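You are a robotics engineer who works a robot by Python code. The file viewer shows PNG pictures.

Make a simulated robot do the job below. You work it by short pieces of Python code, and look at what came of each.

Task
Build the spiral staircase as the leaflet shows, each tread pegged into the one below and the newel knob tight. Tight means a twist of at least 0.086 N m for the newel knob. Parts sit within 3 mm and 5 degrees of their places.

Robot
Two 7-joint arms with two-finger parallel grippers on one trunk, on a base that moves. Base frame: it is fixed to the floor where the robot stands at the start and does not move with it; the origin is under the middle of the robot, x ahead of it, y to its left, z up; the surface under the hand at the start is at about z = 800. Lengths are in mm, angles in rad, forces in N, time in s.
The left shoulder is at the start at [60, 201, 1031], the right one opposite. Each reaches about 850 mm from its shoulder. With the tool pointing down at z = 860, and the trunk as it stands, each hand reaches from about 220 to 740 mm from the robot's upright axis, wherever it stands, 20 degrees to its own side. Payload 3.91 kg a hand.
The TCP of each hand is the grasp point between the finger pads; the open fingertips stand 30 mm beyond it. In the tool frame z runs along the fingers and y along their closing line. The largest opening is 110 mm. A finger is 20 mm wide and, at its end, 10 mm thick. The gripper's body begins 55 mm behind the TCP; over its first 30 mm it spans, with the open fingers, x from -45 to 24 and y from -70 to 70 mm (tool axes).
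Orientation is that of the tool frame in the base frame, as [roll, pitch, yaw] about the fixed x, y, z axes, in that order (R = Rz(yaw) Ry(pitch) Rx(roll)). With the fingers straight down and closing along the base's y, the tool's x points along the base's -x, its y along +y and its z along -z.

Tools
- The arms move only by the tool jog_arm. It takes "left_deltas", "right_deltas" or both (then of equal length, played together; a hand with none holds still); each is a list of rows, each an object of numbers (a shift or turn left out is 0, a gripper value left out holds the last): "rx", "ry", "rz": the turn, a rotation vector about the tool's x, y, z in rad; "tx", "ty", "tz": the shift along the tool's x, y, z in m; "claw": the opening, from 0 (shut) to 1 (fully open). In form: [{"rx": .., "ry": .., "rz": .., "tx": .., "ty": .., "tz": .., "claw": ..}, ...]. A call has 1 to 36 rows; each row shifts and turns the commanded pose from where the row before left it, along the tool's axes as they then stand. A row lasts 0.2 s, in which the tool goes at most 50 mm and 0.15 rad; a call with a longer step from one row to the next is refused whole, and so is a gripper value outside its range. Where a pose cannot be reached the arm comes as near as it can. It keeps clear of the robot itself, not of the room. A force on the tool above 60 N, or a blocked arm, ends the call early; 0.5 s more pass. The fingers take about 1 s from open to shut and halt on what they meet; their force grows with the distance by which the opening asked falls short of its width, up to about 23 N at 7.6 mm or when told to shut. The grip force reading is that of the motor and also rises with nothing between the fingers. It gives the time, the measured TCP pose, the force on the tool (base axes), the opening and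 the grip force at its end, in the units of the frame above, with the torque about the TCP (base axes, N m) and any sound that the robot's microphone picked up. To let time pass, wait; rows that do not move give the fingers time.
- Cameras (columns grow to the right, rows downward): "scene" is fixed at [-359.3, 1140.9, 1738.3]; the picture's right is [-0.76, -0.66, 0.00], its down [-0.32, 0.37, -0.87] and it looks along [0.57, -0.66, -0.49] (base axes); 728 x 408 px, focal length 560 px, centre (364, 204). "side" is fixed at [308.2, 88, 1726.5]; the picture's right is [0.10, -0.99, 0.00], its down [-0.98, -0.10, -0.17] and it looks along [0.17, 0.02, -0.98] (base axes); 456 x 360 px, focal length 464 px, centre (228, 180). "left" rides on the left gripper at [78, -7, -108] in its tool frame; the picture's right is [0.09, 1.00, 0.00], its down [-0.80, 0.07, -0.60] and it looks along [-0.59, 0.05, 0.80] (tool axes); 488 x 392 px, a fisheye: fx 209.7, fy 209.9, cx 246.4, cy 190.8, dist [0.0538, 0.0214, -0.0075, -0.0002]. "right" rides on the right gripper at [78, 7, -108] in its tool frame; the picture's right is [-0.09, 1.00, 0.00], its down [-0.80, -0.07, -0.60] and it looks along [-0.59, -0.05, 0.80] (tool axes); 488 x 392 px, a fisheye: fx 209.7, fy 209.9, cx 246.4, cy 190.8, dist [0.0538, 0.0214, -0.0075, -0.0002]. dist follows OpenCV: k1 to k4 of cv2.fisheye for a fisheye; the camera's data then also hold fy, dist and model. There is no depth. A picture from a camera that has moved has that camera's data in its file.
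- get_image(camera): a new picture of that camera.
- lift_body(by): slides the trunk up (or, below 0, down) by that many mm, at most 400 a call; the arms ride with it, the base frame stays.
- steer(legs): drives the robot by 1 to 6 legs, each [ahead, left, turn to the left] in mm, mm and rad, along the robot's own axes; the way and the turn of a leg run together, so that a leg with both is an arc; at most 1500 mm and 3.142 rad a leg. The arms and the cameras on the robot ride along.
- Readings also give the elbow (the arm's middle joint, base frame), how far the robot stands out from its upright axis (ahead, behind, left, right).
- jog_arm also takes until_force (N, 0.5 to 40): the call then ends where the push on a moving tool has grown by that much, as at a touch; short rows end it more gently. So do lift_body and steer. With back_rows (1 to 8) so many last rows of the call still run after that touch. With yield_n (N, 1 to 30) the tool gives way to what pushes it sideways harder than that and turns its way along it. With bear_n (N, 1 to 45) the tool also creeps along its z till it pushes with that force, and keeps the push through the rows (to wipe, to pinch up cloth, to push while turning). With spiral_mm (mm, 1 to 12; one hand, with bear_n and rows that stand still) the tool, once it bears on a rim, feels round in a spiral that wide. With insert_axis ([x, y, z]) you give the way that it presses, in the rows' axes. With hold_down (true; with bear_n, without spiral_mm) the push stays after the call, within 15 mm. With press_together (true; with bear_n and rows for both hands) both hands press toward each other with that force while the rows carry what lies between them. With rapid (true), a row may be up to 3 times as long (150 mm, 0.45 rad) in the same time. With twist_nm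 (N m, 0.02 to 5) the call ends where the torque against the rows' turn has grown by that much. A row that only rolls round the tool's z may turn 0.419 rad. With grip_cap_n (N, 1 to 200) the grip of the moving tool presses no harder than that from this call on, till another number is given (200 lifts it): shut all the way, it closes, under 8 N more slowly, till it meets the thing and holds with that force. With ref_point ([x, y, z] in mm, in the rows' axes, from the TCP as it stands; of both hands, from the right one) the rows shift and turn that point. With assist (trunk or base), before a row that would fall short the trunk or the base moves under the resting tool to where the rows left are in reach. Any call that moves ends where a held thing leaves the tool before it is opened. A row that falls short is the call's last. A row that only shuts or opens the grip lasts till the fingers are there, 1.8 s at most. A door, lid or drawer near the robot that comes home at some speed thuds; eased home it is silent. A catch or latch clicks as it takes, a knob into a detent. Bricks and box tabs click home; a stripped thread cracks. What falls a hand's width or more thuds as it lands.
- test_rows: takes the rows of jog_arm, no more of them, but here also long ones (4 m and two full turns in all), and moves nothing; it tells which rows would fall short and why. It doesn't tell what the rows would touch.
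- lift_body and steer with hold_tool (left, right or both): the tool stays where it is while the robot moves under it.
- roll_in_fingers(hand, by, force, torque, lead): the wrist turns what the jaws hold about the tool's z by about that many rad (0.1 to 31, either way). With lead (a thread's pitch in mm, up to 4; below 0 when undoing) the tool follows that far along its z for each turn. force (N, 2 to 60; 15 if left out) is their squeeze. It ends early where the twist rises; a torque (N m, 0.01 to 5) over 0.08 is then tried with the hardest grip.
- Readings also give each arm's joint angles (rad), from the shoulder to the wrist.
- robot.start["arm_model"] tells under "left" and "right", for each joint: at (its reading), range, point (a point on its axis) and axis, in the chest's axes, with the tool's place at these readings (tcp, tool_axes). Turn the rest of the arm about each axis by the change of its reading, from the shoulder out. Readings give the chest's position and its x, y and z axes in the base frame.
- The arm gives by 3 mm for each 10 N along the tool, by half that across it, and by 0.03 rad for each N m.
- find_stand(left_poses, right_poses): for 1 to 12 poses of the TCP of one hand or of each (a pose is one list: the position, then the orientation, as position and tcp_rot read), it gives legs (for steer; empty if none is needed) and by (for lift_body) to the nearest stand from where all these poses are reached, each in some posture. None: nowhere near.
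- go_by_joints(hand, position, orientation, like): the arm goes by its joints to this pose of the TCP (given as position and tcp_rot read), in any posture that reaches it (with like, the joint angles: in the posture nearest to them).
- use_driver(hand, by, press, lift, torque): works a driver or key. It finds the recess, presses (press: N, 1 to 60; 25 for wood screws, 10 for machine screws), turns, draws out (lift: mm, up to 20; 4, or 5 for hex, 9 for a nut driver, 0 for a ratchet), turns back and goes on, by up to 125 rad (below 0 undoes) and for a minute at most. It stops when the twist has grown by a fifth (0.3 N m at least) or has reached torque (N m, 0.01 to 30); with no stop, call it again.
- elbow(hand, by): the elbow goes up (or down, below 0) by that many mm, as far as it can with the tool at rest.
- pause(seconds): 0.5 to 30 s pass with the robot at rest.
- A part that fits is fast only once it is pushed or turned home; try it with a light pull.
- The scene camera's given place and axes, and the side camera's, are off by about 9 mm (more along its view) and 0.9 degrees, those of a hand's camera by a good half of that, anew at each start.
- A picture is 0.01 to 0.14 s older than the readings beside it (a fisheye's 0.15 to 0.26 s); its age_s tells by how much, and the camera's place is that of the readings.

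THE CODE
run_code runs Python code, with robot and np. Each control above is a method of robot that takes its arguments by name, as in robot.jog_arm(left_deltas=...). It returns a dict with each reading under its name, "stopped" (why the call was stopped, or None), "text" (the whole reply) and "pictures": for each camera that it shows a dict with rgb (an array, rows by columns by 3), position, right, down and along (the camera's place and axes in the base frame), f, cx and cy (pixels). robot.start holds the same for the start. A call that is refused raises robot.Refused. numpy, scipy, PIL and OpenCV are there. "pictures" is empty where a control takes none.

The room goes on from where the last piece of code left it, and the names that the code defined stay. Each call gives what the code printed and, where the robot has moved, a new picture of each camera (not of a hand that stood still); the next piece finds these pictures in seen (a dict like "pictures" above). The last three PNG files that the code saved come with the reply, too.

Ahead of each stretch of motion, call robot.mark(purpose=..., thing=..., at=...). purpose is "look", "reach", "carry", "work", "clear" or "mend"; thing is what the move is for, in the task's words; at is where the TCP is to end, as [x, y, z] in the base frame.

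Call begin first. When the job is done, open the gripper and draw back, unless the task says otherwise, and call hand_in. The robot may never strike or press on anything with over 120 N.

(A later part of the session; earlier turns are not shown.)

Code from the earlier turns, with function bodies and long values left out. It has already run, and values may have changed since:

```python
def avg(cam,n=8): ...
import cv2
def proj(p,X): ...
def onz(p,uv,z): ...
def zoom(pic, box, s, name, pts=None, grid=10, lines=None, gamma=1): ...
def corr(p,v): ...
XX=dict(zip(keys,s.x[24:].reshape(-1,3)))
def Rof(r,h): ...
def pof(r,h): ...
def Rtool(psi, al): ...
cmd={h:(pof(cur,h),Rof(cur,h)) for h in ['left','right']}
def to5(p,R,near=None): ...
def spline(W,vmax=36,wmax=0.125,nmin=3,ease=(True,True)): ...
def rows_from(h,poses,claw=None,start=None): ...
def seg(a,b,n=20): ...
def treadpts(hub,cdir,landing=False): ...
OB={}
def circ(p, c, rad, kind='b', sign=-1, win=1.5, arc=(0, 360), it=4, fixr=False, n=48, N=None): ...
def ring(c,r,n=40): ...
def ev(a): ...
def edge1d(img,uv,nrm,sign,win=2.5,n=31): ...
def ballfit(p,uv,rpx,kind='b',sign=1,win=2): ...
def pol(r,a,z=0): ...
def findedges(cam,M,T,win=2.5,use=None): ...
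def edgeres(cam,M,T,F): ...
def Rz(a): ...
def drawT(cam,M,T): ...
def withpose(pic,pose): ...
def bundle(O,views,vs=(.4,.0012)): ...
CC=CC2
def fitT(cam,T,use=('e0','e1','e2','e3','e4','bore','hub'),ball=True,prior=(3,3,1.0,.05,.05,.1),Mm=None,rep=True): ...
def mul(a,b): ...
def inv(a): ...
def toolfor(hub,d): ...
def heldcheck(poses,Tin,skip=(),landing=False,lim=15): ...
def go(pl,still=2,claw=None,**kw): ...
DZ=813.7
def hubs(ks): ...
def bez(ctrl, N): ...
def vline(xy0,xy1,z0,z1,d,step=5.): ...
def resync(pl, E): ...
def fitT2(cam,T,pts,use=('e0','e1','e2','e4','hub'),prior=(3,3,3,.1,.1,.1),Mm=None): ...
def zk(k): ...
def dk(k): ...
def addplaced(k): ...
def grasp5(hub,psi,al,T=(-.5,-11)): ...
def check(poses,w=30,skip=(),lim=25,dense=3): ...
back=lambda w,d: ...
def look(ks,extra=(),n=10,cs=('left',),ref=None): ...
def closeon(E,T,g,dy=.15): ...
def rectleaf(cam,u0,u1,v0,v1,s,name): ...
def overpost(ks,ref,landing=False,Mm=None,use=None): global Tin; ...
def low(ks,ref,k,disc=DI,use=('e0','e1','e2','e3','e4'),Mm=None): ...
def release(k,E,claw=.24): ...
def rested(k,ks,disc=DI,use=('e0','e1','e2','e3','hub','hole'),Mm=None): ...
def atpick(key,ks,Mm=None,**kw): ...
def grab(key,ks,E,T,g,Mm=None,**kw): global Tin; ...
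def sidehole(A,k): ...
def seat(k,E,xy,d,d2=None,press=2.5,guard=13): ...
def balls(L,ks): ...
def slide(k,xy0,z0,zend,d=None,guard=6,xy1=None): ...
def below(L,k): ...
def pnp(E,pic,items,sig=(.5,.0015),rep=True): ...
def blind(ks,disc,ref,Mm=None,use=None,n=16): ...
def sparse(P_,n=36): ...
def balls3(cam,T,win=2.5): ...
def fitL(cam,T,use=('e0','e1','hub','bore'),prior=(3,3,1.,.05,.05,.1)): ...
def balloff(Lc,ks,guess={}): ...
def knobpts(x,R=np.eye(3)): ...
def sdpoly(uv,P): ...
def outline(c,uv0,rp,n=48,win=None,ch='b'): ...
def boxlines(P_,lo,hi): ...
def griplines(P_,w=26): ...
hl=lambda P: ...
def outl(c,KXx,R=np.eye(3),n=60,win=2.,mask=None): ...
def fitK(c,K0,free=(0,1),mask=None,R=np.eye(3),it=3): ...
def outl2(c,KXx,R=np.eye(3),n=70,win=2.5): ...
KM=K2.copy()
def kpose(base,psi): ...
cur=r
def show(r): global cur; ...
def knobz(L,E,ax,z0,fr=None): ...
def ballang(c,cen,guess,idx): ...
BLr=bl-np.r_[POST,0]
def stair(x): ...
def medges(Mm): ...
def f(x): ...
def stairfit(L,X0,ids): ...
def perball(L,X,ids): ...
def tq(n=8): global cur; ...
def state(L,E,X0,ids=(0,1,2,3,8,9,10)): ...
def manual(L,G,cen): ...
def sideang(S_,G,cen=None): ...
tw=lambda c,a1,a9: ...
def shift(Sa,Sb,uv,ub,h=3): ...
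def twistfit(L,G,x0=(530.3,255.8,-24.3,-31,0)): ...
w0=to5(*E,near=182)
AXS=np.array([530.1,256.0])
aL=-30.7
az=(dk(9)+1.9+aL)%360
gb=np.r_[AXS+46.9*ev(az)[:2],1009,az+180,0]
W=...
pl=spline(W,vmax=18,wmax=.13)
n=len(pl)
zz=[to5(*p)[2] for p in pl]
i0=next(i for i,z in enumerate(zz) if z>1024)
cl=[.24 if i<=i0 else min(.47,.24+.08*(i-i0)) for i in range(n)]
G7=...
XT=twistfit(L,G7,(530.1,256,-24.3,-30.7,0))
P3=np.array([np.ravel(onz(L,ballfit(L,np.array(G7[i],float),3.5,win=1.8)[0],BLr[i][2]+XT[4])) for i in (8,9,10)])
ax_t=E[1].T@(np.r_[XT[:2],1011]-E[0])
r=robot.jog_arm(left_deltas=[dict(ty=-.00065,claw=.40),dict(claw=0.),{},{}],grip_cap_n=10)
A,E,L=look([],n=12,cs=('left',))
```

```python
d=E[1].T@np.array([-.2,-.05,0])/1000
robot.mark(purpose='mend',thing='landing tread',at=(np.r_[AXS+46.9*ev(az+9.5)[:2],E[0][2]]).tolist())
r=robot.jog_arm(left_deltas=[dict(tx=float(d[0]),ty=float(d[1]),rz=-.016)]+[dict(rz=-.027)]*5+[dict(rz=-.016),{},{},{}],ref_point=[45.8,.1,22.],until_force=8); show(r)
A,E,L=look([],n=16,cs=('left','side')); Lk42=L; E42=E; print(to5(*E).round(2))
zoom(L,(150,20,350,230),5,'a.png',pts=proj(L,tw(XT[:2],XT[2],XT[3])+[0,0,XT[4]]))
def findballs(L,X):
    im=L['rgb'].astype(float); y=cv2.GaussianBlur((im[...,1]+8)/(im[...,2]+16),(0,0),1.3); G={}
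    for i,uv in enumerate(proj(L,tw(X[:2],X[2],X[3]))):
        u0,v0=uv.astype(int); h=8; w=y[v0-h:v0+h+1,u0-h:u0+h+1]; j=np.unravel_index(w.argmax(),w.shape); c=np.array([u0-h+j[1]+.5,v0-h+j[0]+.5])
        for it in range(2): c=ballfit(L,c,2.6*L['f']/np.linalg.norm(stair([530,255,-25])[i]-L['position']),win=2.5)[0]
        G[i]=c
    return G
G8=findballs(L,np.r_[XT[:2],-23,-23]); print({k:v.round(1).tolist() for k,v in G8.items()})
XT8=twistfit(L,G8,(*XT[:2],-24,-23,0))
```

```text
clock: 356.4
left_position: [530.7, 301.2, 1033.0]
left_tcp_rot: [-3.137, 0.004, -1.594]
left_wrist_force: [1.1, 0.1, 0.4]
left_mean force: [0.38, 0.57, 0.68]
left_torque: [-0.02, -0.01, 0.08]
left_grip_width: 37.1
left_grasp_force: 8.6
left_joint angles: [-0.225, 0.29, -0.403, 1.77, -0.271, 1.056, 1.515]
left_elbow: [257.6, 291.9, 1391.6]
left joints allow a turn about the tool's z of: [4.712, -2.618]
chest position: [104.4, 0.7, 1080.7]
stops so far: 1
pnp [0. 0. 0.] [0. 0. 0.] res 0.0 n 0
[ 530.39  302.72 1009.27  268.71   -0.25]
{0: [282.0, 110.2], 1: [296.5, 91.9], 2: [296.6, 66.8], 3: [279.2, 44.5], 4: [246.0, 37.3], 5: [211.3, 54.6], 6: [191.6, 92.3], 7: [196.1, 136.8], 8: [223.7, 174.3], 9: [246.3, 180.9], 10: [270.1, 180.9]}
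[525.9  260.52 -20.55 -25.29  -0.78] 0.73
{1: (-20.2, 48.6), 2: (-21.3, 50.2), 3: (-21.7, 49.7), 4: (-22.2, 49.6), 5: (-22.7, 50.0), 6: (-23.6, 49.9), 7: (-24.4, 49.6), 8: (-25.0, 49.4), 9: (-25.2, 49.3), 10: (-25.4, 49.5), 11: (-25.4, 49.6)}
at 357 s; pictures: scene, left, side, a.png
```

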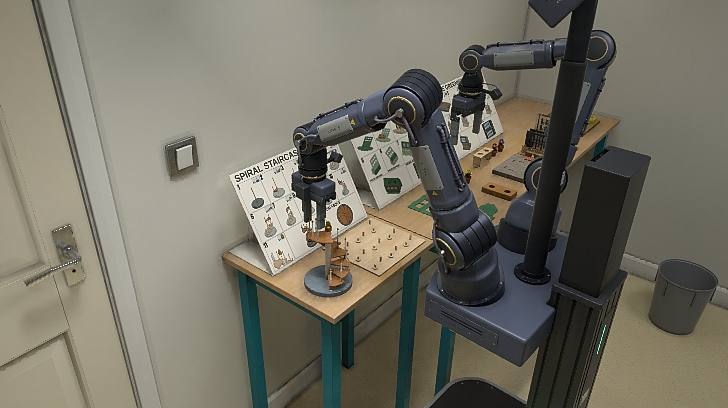

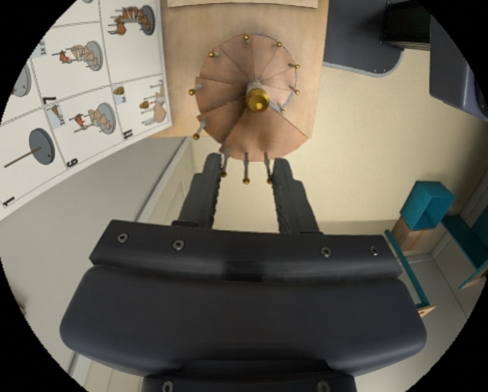

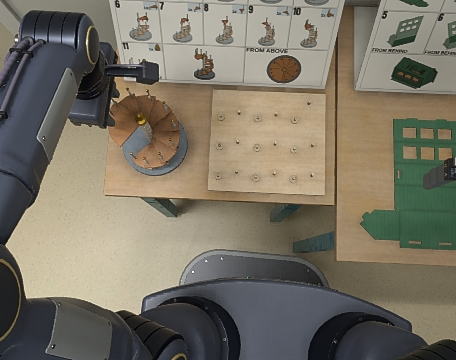

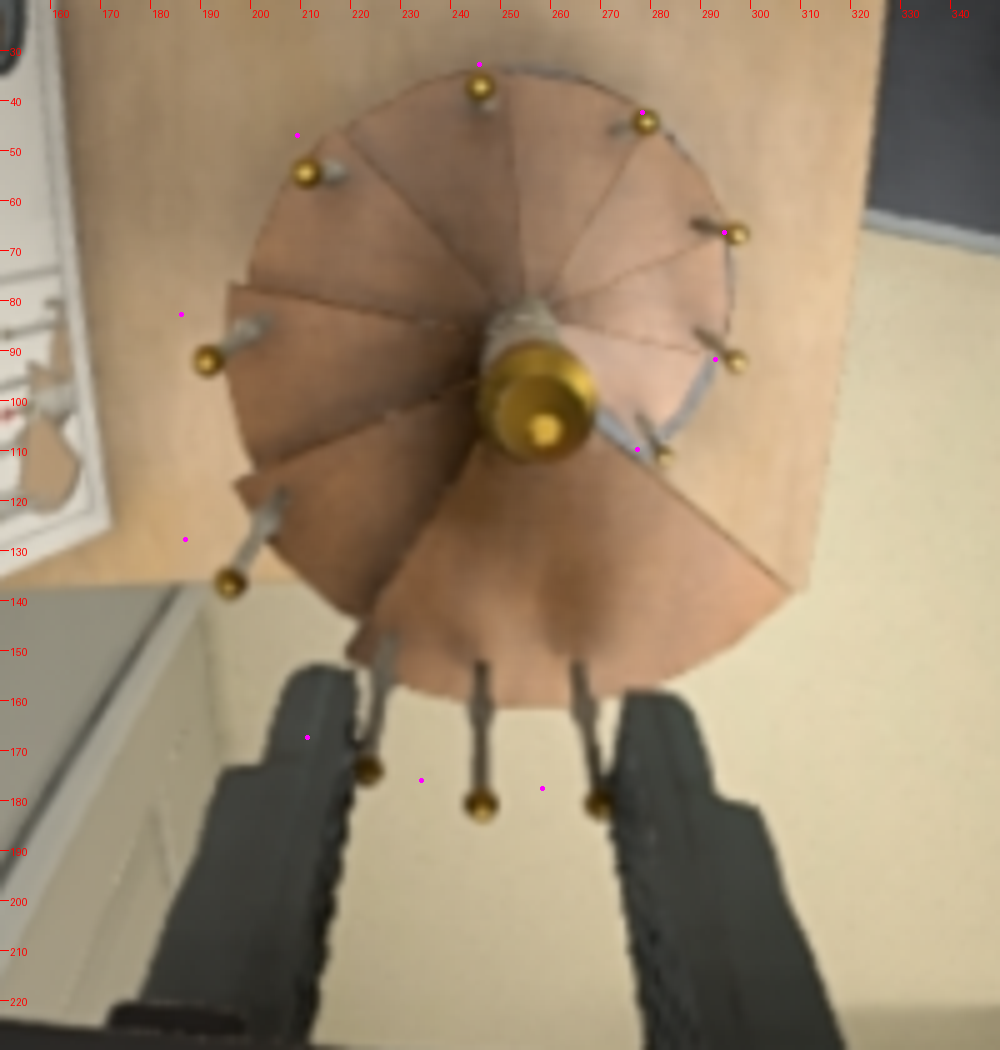

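```python
SD42=corr(avg('side',16),CC['side']); print('side disc',circ(SD42,[524,257,DZ],65.3,'rb',1,win=3.5,arc=(170,290),n=80,fixr=True), 'before (527.6,254.1)')
R_=tq(5)
A,E,L=look([],n=16,cs=('left',)); Lk43=L; E43=E
XT8=twistfit(L,G8,XT8)
zoom(SD42,(95,70,215,190),8,'b.png')
print(cur['right_position'],cur['right_tcp_rot'],cur['right_joint angles'],cur['left_elbow'],cmd['right'])
print([ (k,np.round(v,1)) for k,v in XX.items()][:40])
```

```text
side disc (array([524.765, 259.49 , 813.7  ]), 65.3, 0.1272706131289032, 80) before (527.6,254.1)
Tz [0.05 0.03 0.   0.05 0.  ] mean [-0.016 -0.016  0.026] F [0.42 0.16 0.24] [-0.08 -0.14  0.28]
pnp [0. 0. 0.] [0. 0. 0.] res 0.0 n 0
[525.93 261.43 -19.8  -25.07  -0.71] 0.78
{1: (-19.3, 48.6), 2: (-20.6, 49.9), 3: (-21.0, 49.6), 4: (-21.7, 49.7), 5: (-22.3, 49.9), 6: (-23.2, 49.9), 7: (-24.0, 49.7), 8: (-24.8, 49.4), 9: (-25.1, 49.2), 10: (-25.2, 49.6), 11: (-25.1, 49.9)}
[438.2, -229.9, 1134.5] [3.141, -0.001, -3.14] [-0.344, -0.058, -0.117, 1.902, -0.354, 1.393, 0.307] [257.6, 291.9, 1391.6] (array([ 440., -230., 1133.]), array([[-1.   , -0.002, -0.001],
       [-0.002,  1.   , -0.001],
       [ 0.001, -0.001, -1.   ]]))
[('h20', array([595.6, 133.2, 824. ])), ('h21', array([599.2,  57.4, 824. ])), ('h22', array([603.1, -18.4, 823.9])), ('h10', array([534. , 130.2, 823.9])), ('h11', array([537.6,  54.5, 823.9])), ('h12', array([541.3, -21.2, 824. ])), ('h00', array([472.4, 127.5, 824. ])), ('h01', array([476. ,  51.7, 824. ])), ('h02', array([479.6, -24.1, 823.9])), ('o20', array([613.9,  86.5, 823.9])), ('o10', array([551.8,  83.7, 824.4])), ('o00', array([490.3,  81. , 824.7])), ('o01', array([493.9,   4.6, 823.6])), ('o02', array([496.9, -70.8, 823.8])), ('b20', array([582.7,  85.1, 869.2])), ('b21', array([586.2,   9.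 , 869.4])), ('b11', array([524.4,   6. , 869.1])), ('b12', array([528.7, -70.1, 867.2])), ('b01', array([462.6,   3.7, 869.2])), ('b02', array([466.6, -72.7, 869.1])), ('t00', array([442.2, 145.8, 802.2])), ('t20', array([655.6, 155.4, 800.4])), ('pb', array([530.2, 251.4, 813.7])), ('pt', array([530.3, 251.5, 976.2])), ('T0', array([417.7, 363.5, 764.6])), ('bh', array([482.7, 266.8, 813.6]))]
at 360 s; pictures: scene, side, b.png
```

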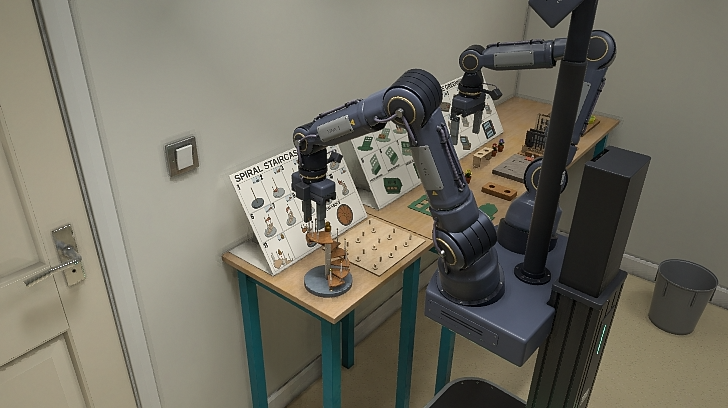

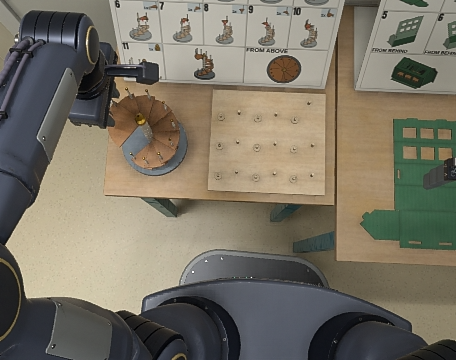

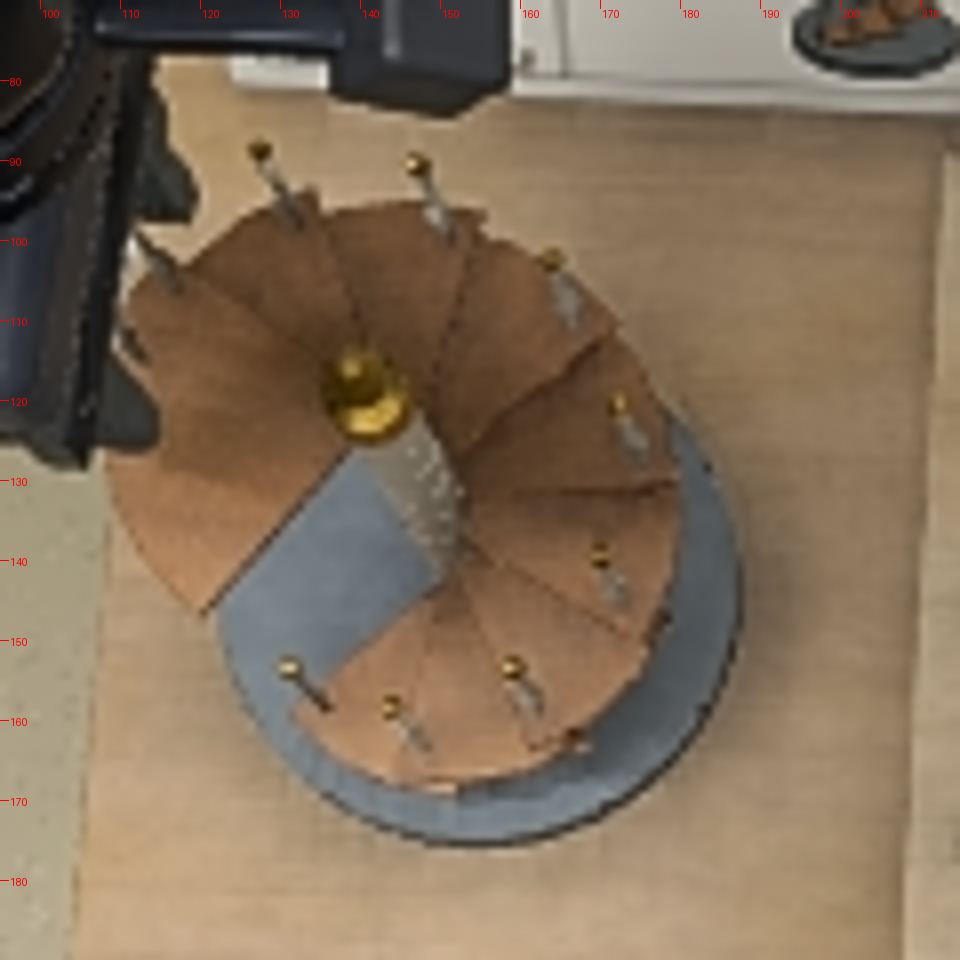

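```python
DC=np.array([526.5,260.8])
for k in range(1,10): OB['s%d'%k]=treadpts([*DC,zk(k)],dk(k)-19.3-5.8*(k-1)/8,k==9)
OB['knob']=np.vstack(knobpts(np.r_[DC,967.3,KM[3:]])); OB['post']=seg(np.r_[DC,DZ],np.r_[DC,976],30)
OB['pins']=np.vstack([seg(np.r_[XX[k][:2],803],np.r_[XX[k][:2],822],4) for k in XX if k[0]=='h' and len(k)==3]+[seg(np.r_[XX[k][:2]+50*ev(254.75)[:2],803],np.r_[XX[k][:2]+50*ev(254.75)[:2],815],3) for k in XX if k[0]=='h' and len(k)==3])
Rr=Rtool(92,45); er=ev(92)
def rpose(edge): return (np.array(edge,float)-Rr@[-10,0,30],Rr)
edge=np.r_[DC-46*er[:2],DZ]
wr1=to5(*rpose(edge+[0,0,9]),near=92); wr0=to5(*cmd['right'],near=180); print(wr0,wr1)
Wr=[wr0,np.r_[470,-100,1085,150,14],np.r_[515,70,965,100,40],wr1+np.r_[-Rr[:,2]*55+[0,0,-6],0,0],wr1+np.r_[-Rr[:,2]*15,0,0],wr1]
plr=spline(Wr,vmax=36); print(len(plr))
for p in plr: print(to5(*p).round(1))
print(check([cmd['right']]+plr+[rpose(edge)],w=50,skip=('disc',),lim=35,dense=4))
print(robot.test_rows(right_deltas=rows_from('right',plr,None))['text'])
# distance of the right hand from the left hand's parts
LP=np.array([E[0]+E[1]@v for v in ([86,-7,-118],[0,0,30],[0,0,-205],[0,53,-70],[0,-53,-70],[24,0,-55])])
print(min(np.linalg.norm(LP-(p+R@v),axis=1).min() for p,R in plr for v in ([86,7,-118],[0,0,30],[0,0,-205],[0,53,-70],[0,-53,-70])))
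```

```text
[ 439.976 -230.014 1109.     180.091    0.057] [528.007 217.655 834.014  92.     45.   ]
20
[ 441.3 -224.4 1107.9  178.8    0.7]
[ 444.5 -210.6 1105.1  175.6    2.2]
[ 449.6 -188.8 1099.9  170.4    4.6]
[ 455.9 -162.2 1092.2  163.9    7.7]
[ 462.1 -136.2 1083.4  157.5   10.8]
[ 468.3 -110.8 1073.4  151.    13.9]
[ 474.4  -85.8 1062.1  144.6   17.1]
[ 480.4  -61.2 1049.5  138.2   20.3]
[ 486.4  -36.7 1035.6  131.8   23.6]
[ 492.4  -12.3 1020.2  125.5   26.8]
[ 498.4   12.6 1003.2  119.1   30.1]
[504.5  38.6 984.  112.8  33.5]
[510.8  66.7 962.3 106.6  36.8]
[516.4  95.  939.7 101.3  39.6]
[521.2 122.7 916.7  97.2  41.9]
[524.9 150.  893.2  94.5  43.5]
[527.4 177.1 869.6  92.9  44.5]
[528.3 199.  850.9  92.1  44.9]
[528.2 212.5 839.   92.   45. ]
[528.  217.7 834.   92.   45. ]
s1/tip 31.5@20.8; s2/tip 10.9@20.0; s2/fing 15.3@21.0; s3/tip 5.4@18.8; s3/fing 3.1@20.0; s4/tip 7.7@19.5; s4/fing 6.2@20.0; s4/body 29.0@21.0; s5/tip 21.9@18.5; s5/fing 20.1@20.0; s5/body 24.6@20.8; pins/motor 27.1@21.0
every row is in reach
124.8913756459253
at 360 s; pictures: scene, side
```

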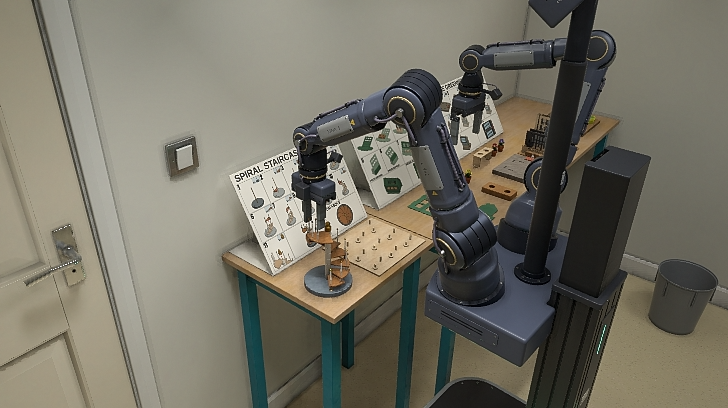

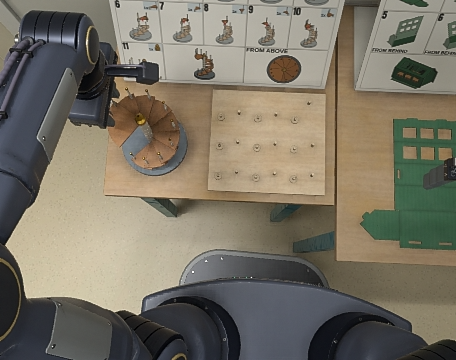

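```python
for psi_ in (100,110,120):
  for al_ in (45,50):
    for dd,w_ in ((48,46),):
        Rr=Rtool(psi_,al_); er=ev(psi_); edge=np.r_[DC-dd*er[:2],DZ]
        Ps=[rpose(edge+[0,0,6]-er*60+[0,0,34]),rpose(edge+[0,0,6]),rpose(edge)]
        ok=robot.test_rows(right_deltas=rows_from('right',[Ps[0],Ps[2]],None))['text']
        print(psi_,al_,dd,w_,'outer r',np.hypot(dd,w_/2+10).round(1),check(Ps,w=w_,skip=('disc',),lim=26,dense=5),'|',ok[:60])
```

```text
100 45 48 46 outer r 58.2 s2/tip 20.0@1.0; s3/tip 12.8@0.8; s3/fing 7.2@1.0; s4/tip 11.8@1.0; s4/fing 9.8@1.0; s5/fing 25.8@1.0 | every row is in reach
100 50 48 46 outer r 58.2 s2/tip 20.1@1.0; s3/tip 13.8@1.0; s3/fing 10.0@1.0; s4/tip 13.8@1.0; s4/fing 12.2@1.0; pins/motor 20.4@2.0 | every row is in reach
110 45 48 46 outer r 58.2 s3/tip 14.2@1.0; s3/fing 10.9@1.0; s4/tip 15.5@1.0; s4/fing 14.1@1.0; s5/fing 24.2@1.0 | every row is in reach
110 50 48 46 outer r 58.2 s3/tip 15.8@1.0; s3/fing 13.5@1.0; s4/tip 17.2@1.0; s4/fing 16.8@1.0; pins/motor 21.1@2.0 | every row is in reach
120 45 48 46 outer r 58.2 s3/tip 20.0@1.0; s3/fing 16.0@1.0; s4/fing 17.6@1.0; s4/tip 21.0@1.0; s5/tip 25.4@0.8; s5/fing 20.0@1.0 | every row is in reach
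120 50 48 46 outer r 58.2 s3/tip 21.9@1.0; s3/fing 18.3@1.0; s4/tip 22.3@1.0; s4/fing 21.6@1.0; s5/fing 23.1@1.0; pins/motor 21.7@2.0 | every row is in reach
at 360 s; pictures: scene, side
```

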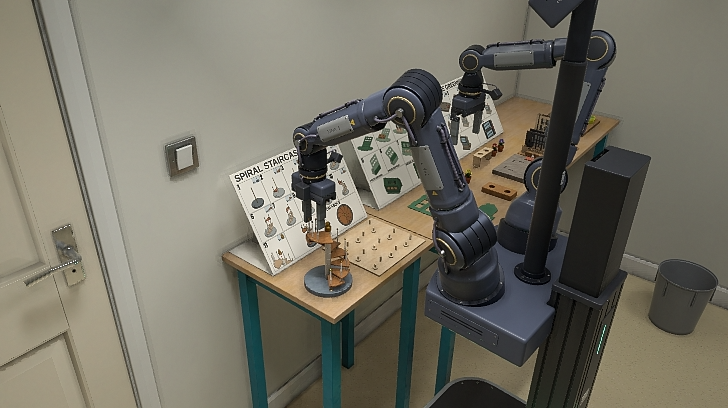

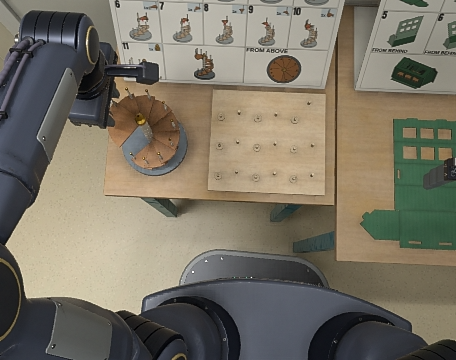

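```python
Rr=Rtool(115,48); er=ev(115); edge=np.r_[DC-48*er[:2],DZ]
wr1=to5(*rpose(edge+[0,0,7]),near=115)
Wr=[wr0,np.r_[490,-130,1085,160,14],np.r_[585,50,965,122,42],wr1+np.r_[-er*62+[0,0,36],0,0],wr1+np.r_[-er*16+[0,0,7],0,0],wr1]
plr=spline(Wr,vmax=36); n=len(plr); print(n)
print(check([cmd['right']]+plr[:8],w=110,skip=('disc',),lim=60,dense=4)); print(check(plr[7:]+[rpose(edge)],w=46,skip=('disc',),lim=35,dense=4))
print(robot.test_rows(right_deltas=rows_from('right',plr,None))['text'])
robot.mark(purpose='reach',thing='base of the staircase',at=rpose(edge)[0].tolist())
PP=plr+[plr[-1]]*2
r=robot.jog_arm(right_deltas=rows_from('right',PP,.42),left_deltas=[dict(claw=.43)]+[{}]*(len(PP)-1)); cur=r; cmd['right']=PP[-1]
print(r['text'])
A,E,L=look([],n=12,cs=('left','right','scene','side')); Lk44=L; E44=E
XT9=twistfit(L,findballs(L,XT8),XT8)
Rc=A['right']; zoom(Rc,(130,40,370,240),4.2,'a.png',pts=proj(Rc,ring([*DC,DZ],65)),gamma=.7)
SD44=corr(A['side'],CC['side']); print('side disc',circ(SD44,[524,259,DZ],65.3,'rb',1,win=3.5,arc=(150,250),n=80,fixr=True))
zoom(SD44,(95,70,255,190),6,'b.png')
zoom(A['scene'],(285,195,405,300),8,'c.png',grid=10,gamma=.7)
```

```text
19

s1/tip 33.7@11.8; s2/tip 29.0@11.0; s3/tip 16.9@11.0; s3/fing 13.9@11.0; s4/tip 18.2@11.0; s4/fing 18.1@11.0; s4/body 33.9@12.0; s5/tip 27.1@10.0; s5/fing 22.8@11.0; s5/body 30.4@11.5; s6/fing 33.6@11.0; pins/motor 24.8@12.0
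every row is in reach
clock: 364.8
left_position: [532.1, 304.6, 1034.9]
left_tcp_rot: [-3.138, 0.003, -1.594]
left_wrist_force: [-0.1, -0.4, 0.1]
left_mean force: [0.22, 0.28, -0.01]
left_torque: [-0.01, 0.03, 0.03]
left_grip_width: 47.0
left_grasp_force: 0.0
left_joint angles: [-0.227, 0.286, -0.403, 1.772, -0.272, 1.058, 1.517]
left_elbow: [255.6, 291.3, 1390.6]
right_position: [550.9, 203.2, 848.9]
right_tcp_rot: [-3.141, -0.834, 2.008]
right_wrist_force: [0.3, -0.3, 0.4]
right_mean force: [0.08, -0.04, -0.06]
right_torque: [0.01, 0.01, -0.02]
right_grip_width: 46.1
right_grasp_force: 0.1
right_joint angles: [-0.389, 1.33, 0.099, 1.223, 0.592, 0.817, 1.155]
right_elbow: [467.1, -112.7, 1198.9]
left joints allow a turn about the tool's z of: [4.712, -2.618]
right joints allow a turn about the tool's z of: [2.094, -5.061]
trunk travel left (down, up): [-524.0, 66.0]
robot x, y, heading: [102.8, 2.0, 0.005]
stands out: [565.0, 287.0, 353.0, 292.0]
chest position: [105.1, 2.0, 1079.5]
chest axes: [[1.0, 0.0016, -0.0021], [-0.0016, 1.0, -0.001], [0.0021, 0.001, 1.0]]
stops so far: 1
pnp [0. 0. 0.] [0. 0. 0.] res 0.0 n 0
[527.06 264.18 -19.05 -25.51   0.59] 0.36
{1: (-19.1, 50.1), 2: (-20.1, 50.3), 3: (-20.8, 50.3), 4: (-21.8, 50.2), 5: (-22.2, 50.0), 6: (-22.8, 50.1), 7: (-23.6, 50.0), 8: (-24.3, 50.2), 9: (-25.4, 50.1), 10: (-25.6, 50.1), 11: (-25.7, 50.3)}
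side disc (array([524.811, 259.822, 813.7  ]), 65.3, 0.09539817569963899, 80)
at 365 s; pictures: scene, right, left, side, a.png, b.png, c.png
```

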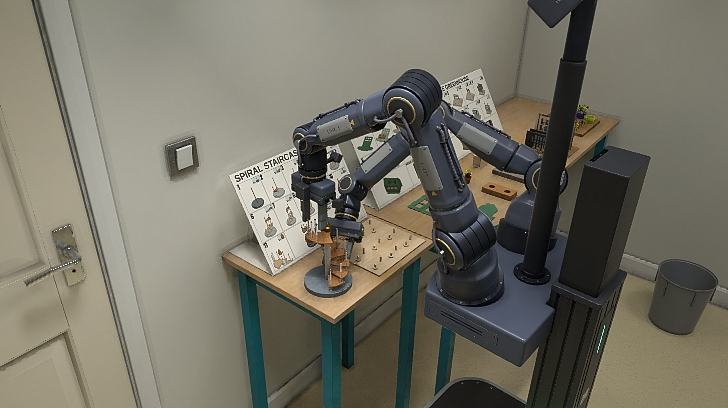

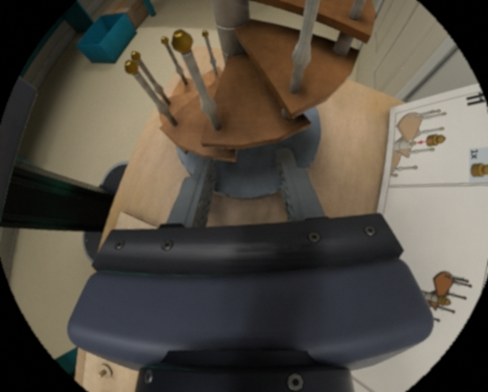

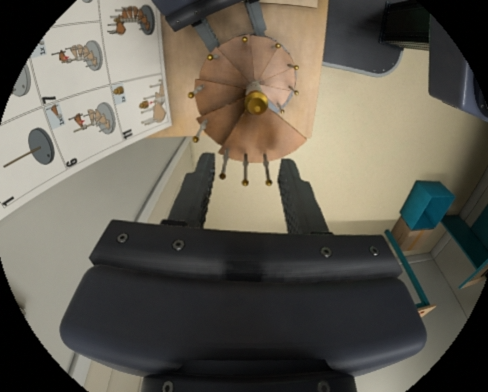

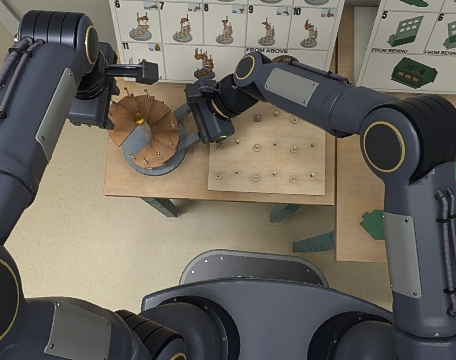

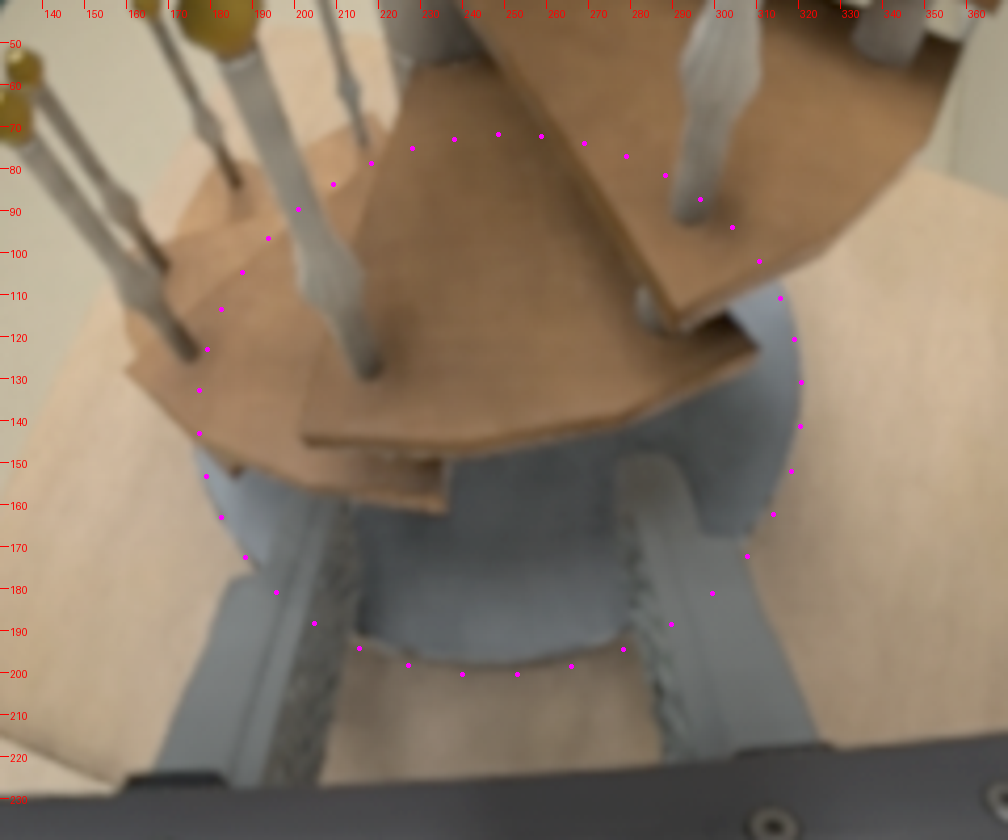

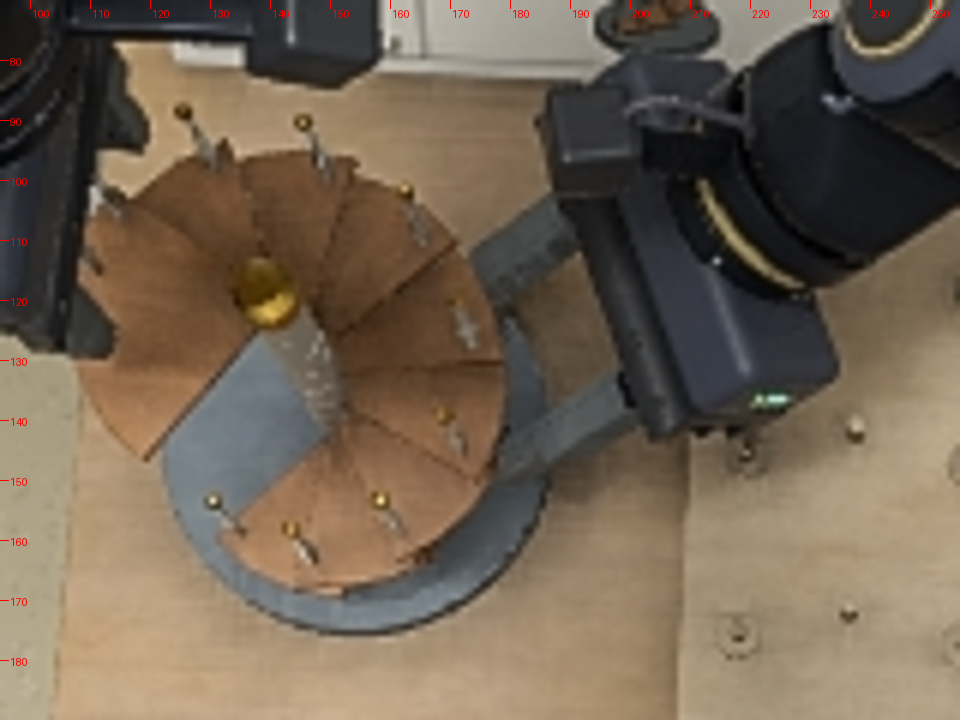

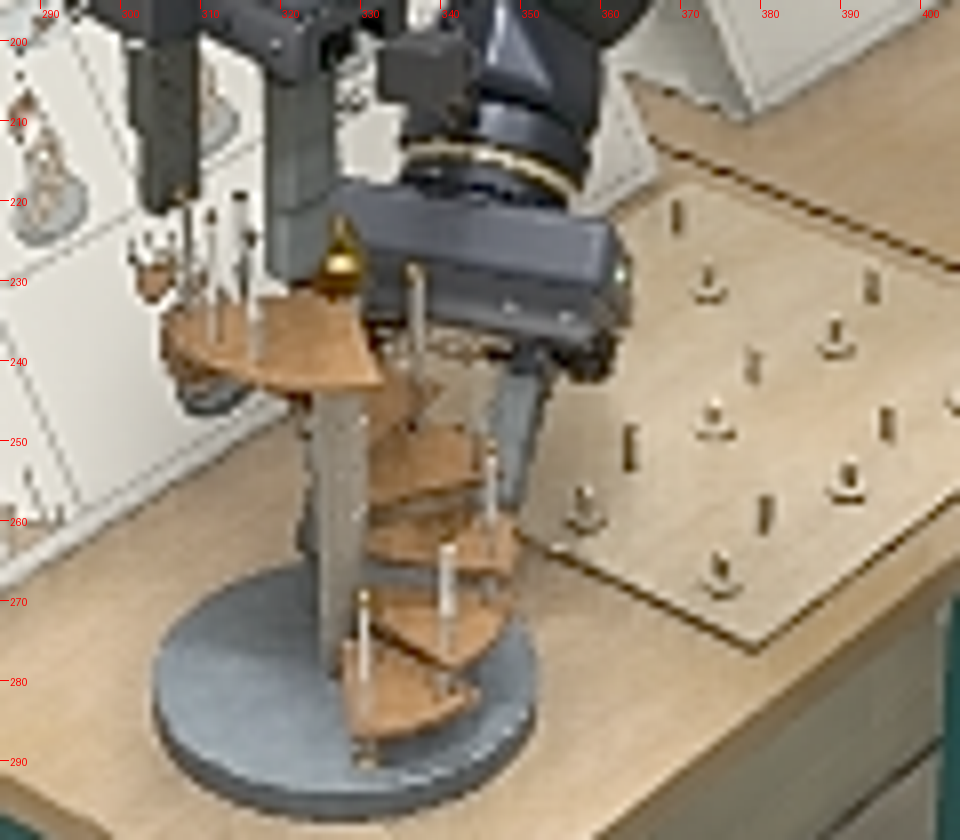

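```python
robot.mark(purpose='work',thing='base of the staircase',at=rpose(edge)[0].tolist())
def rrow(v): 
    d=Rr.T@np.array(v,float)/1000; return dict(tx=float(d[0]),ty=float(d[1]),tz=float(d[2]))
r=robot.jog_arm(right_deltas=[rrow(er*1.5+[0,0,-3.]),rrow([0,0,-2]),rrow([0,0,-1.5]),rrow([0,0,-1.5]),rrow([0,0,-1.5]),rrow([0,0,-1.5]),rrow([0,0,-1.]),{}],until_force=3.5); cur=r
print('\n'.join(l for l in r['text'].split('\n') if not l.startswith('left')))
print('edge',pof(r,'right')+Rof(r,'right')@[-10,0,30])
```

```text
clock: 366.3
right_position: [549.9, 204.8, 842.6]
right_tcp_rot: [-3.141, -0.834, 2.008]
right_wrist_force: [1.3, -0.7, -0.3]
right_torque: [0.01, 0.02, 0.01]
right_grip_width: 46.1
right_grasp_force: 0.1
right_joint angles: [-0.389, 1.34, 0.101, 1.222, 0.593, 0.81, 1.15]
right_elbow: [468.0, -109.9, 1197.3]
right joints allow a turn about the tool's z of: [2.094, -5.061]
trunk travel left (down, up): [-524.0, 66.0]
robot x, y, heading: [102.8, 2.0, 0.005]
stands out: [564.0, 287.0, 353.0, 292.0]
chest position: [105.0, 2.0, 1079.5]
chest axes: [[1.0, 0.0015, -0.0021], [-0.0015, 1.0, -0.001], [0.0021, 0.001, 1.0]]
stops so far: 1
stopped in row 5 (right hand): the force on the tool changed by as much as was asked; the commanded pose now lies on the row's line, as far along as the tool got
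edge [543.321 218.834 815.036]
at 366 s; pictures: scene, right, side
```

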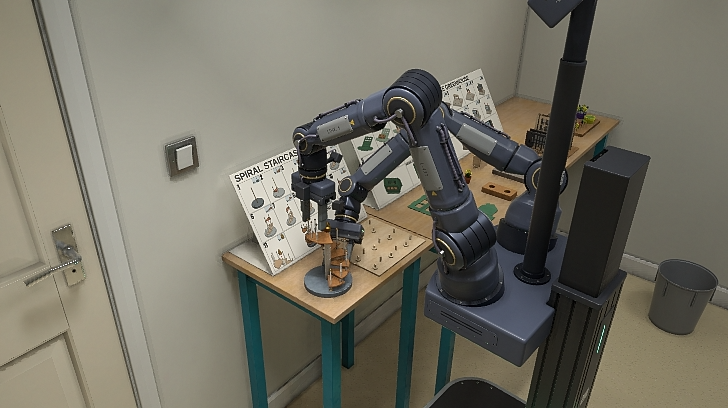

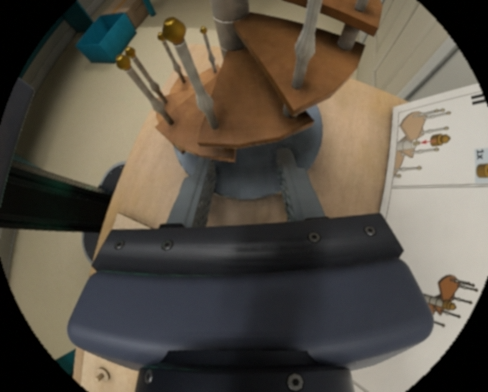

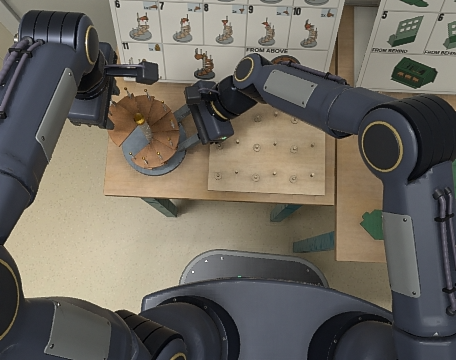

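```python
r=robot.jog_arm(right_deltas=[rrow(er*.6+[0,0,-2.3]),rrow(er*.6+[0,0,-2.3]),{},{},{}]); cur=r
print('\n'.join(l for l in r['text'].split('\n') if l.startswith(('right_pos','right_mean','right_torque','stop','chest p','left_pos'))))
A,E,L=look([],n=14,cs=('left',)); Lk45=L; E45=E
G9=findballs(L,XT9); XT9=twistfit(L,G9,XT9)
P3=np.array([np.ravel(onz(L,G9[i],BLr[i][2]+XT9[4])) for i in (8,9,10)]); Pt=(P3-E[0])@E[1]; print(Pt); ax_t=E[1].T@(np.r_[XT9[:2],1011]-E[0]); print('axis in tool',ax_t)
```

```text
left_position: [532.0, 304.3, 1034.9]
right_position: [550.6, 206.1, 843.7]
right_mean force: [0.21, -0.02, 10.39]
right_torque: [0.11, 0.14, 0.0]
chest position: [103.4, 1.6, 1080.5]
stops so far: 1
pnp [0. 0. 0.] [0. 0. 0.] res 0.0 n 0
[527.55 264.43 -18.96 -25.56   0.67] 0.34
{1: (-19.3, 50.3), 2: (-20.0, 50.3), 3: (-20.7, 50.2), 4: (-21.7, 50.3), 5: (-22.1, 50.1), 6: (-22.8, 50.1), 7: (-23.5, 50.1), 8: (-24.4, 50.0), 9: (-25.5, 50.1), 10: (-25.6, 50.2), 11: (-25.8, 50.4)}
[[ -5.271 -17.994  22.302]
 [ -9.658  -1.347  22.265]
 [ -8.133  15.763  22.209]]
axis in tool [39.964  2.611 23.377]
at 367 s; pictures: scene, side
```

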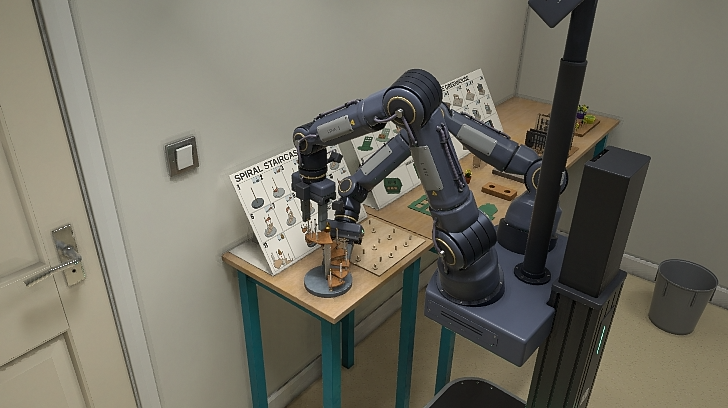

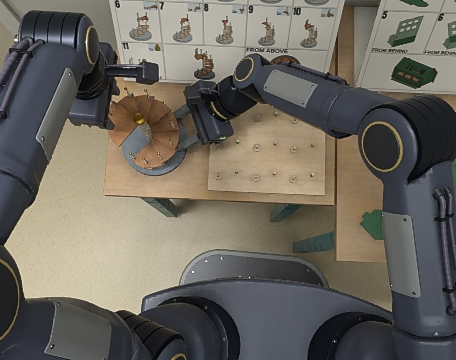

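```python
robot.mark(purpose='mend',thing='landing tread',at=(E[0]+E[1]@[-6.7,-1.25,0]).tolist())
r=robot.jog_arm(left_deltas=[dict(tx=-.0033,ty=-.0006,rz=.041),dict(tx=-.0034,ty=-.0005,rz=.041),{}],right_deltas=[rrow(er*.3+[0,0,-1.]),rrow(er*.3+[0,0,-1.]),{}])
r=robot.jog_arm(left_deltas=[dict(claw=0.),{},{}],grip_cap_n=16); cur=r
sh2=lambda r:print('\n'.join(l for l in r['text'].split('\n') if l.startswith(('clock','right_pos','right_mean','right_wrist','right_torque','stop','sound','left_pos','left_tcp','left_mean','left_wrist','left_torque','left_gr')) or not l.startswith(('left','right','chest','trunk','robot','stands'))))
sh2(r)
A,E,L=look([],n=12,cs=('left',)); Lk46=L; E46=E
G9=findballs(L,XT9); XT10=twistfit(L,G9,XT9)
P3=np.array([np.ravel(onz(L,G9[i],BLr[i][2]+XT10[4])) for i in (8,9,10)]); Pt=(P3-E[0])@E[1]; print(Pt); ax_t=E[1].T@(np.r_[XT10[:2],1011]-E[0]); print('axis in tool',ax_t)
```

```text
clock: 369.9
left_position: [533.8, 309.1, 1033.0]
left_tcp_rot: [3.141, 0.001, -1.674]
left_wrist_force: [-2.0, 1.2, 4.5]
left_mean force: [-0.42, -0.19, 0.79]
left_torque: [0.08, 0.05, -0.01]
left_grip_width: 37.2
left_grasp_force: 13.1
right_position: [549.7, 206.6, 842.3]
right_wrist_force: [-0.5, 0.3, 14.0]
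right_mean force: [-0.26, 0.07, 14.93]
right_torque: [0.14, 0.32, -0.01]
stops so far: 1
pnp [0. 0. 0.] [0. 0. 0.] res 0.0 n 0
[527.87 263.41 -19.02 -25.5    0.13] 0.53
{1: (-19.1, 50.3), 2: (-20.0, 50.1), 3: (-20.8, 50.3), 4: (-21.7, 50.1), 5: (-22.0, 50.2), 6: (-22.8, 50.1), 7: (-23.7, 49.9), 8: (-24.6, 49.8), 9: (-25.2, 49.9), 10: (-25.7, 49.9), 11: (-25.9, 49.8)}
[[ -0.601 -16.583  21.74 ]
 [ -3.456   0.075  21.749]
 [ -0.418  16.929  21.75 ]]
axis in tool [46.368  0.049 22.406]
at 370 s; pictures: scene, left, side
```

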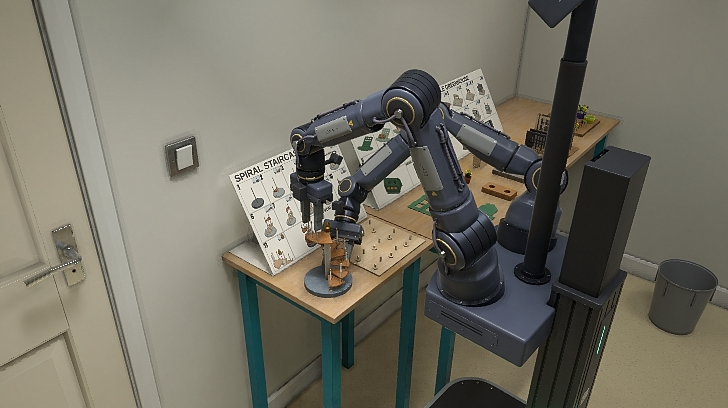

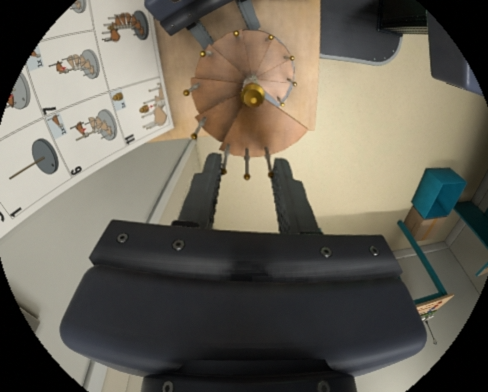

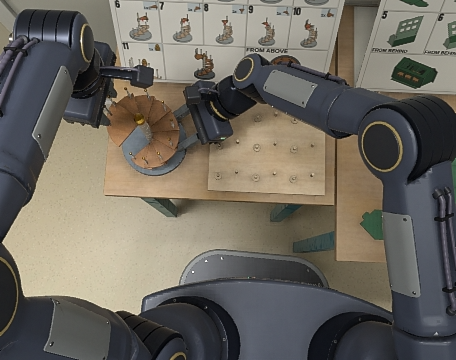

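```python
robot.mark(purpose='mend',thing='landing tread',at=(E[0]+E[1]@[.5,7.3,0]).tolist())
r=robot.jog_arm(left_deltas=[dict(rz=-.015)]+[dict(rz=-.026)]*5+[dict(rz=-.015),{},{},{}],ref_point=[46.4,.1,22.],until_force=12); cur=r; sh2(r)
A,E,L=look([],n=16,cs=('left','side')); Lk47=L; E47=E; print(to5(*E).round(2))
G10=findballs(L,np.r_[XT10[:2],-18,-19]); XT11=twistfit(L,G10,(*XT10[:2],-19,-19,0))
P3=np.array([np.ravel(onz(L,G10[i],BLr[i][2]+XT11[4])) for i in (8,9,10)]); print((P3-E[0])@E[1])
SD47=corr(A['side'],CC['side']); print('side disc',circ(SD47,[524,259,DZ],65.3,'rb',1,win=3.5,arc=(150,250),n=80,fixr=True))
zoom(L,(150,20,350,230),5,'a.png',pts=proj(L,tw(XT10[:2],XT10[2],XT10[3])+[0,0,XT10[4]]))
```

```text
clock: 372.1
left_position: [525.6, 309.5, 1034.6]
left_tcp_rot: [-3.133, 0.002, -1.512]
left_wrist_force: [3.0, 1.1, 3.7]
left_mean force: [3.25, 0.21, 0.36]
left_torque: [0.21, -0.14, 0.08]
left_grip_width: 36.8
left_grasp_force: 13.0
right_position: [549.9, 206.8, 842.4]
right_wrist_force: [0.4, -0.2, 13.4]
right_mean force: [-0.12, 0.11, 15.01]
right_torque: [0.14, 0.21, 0.03]
stops so far: 1
pnp [0. 0. 0.] [0. 0. 0.] res 0.0 n 0
[ 525.18  310.01 1010.46  273.36   -0.08]
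[524.25 264.87 -17.22 -20.64   0.32] 11.46
{1: (-36.7, 48.8), 2: (-16.8, 50.6), 3: (-17.6, 50.3), 4: (-18.3, 50.1), 5: (-18.7, 50.1), 6: (-19.2, 49.9), 7: (-19.7, 49.7), 8: (-20.2, 49.6), 9: (-20.4, 50.0), 10: (-20.8, 50.2), 11: (-21.0, 50.4)}
[[ -0.517 -16.659  22.697]
 [ -4.827  -0.191  22.549]
 [ -3.379  16.977  22.386]]
side disc (array([522.491, 262.779, 813.7  ]), 65.3, 0.1233744000263128, 80)
at 372 s; pictures: scene, left, side, a.png
```

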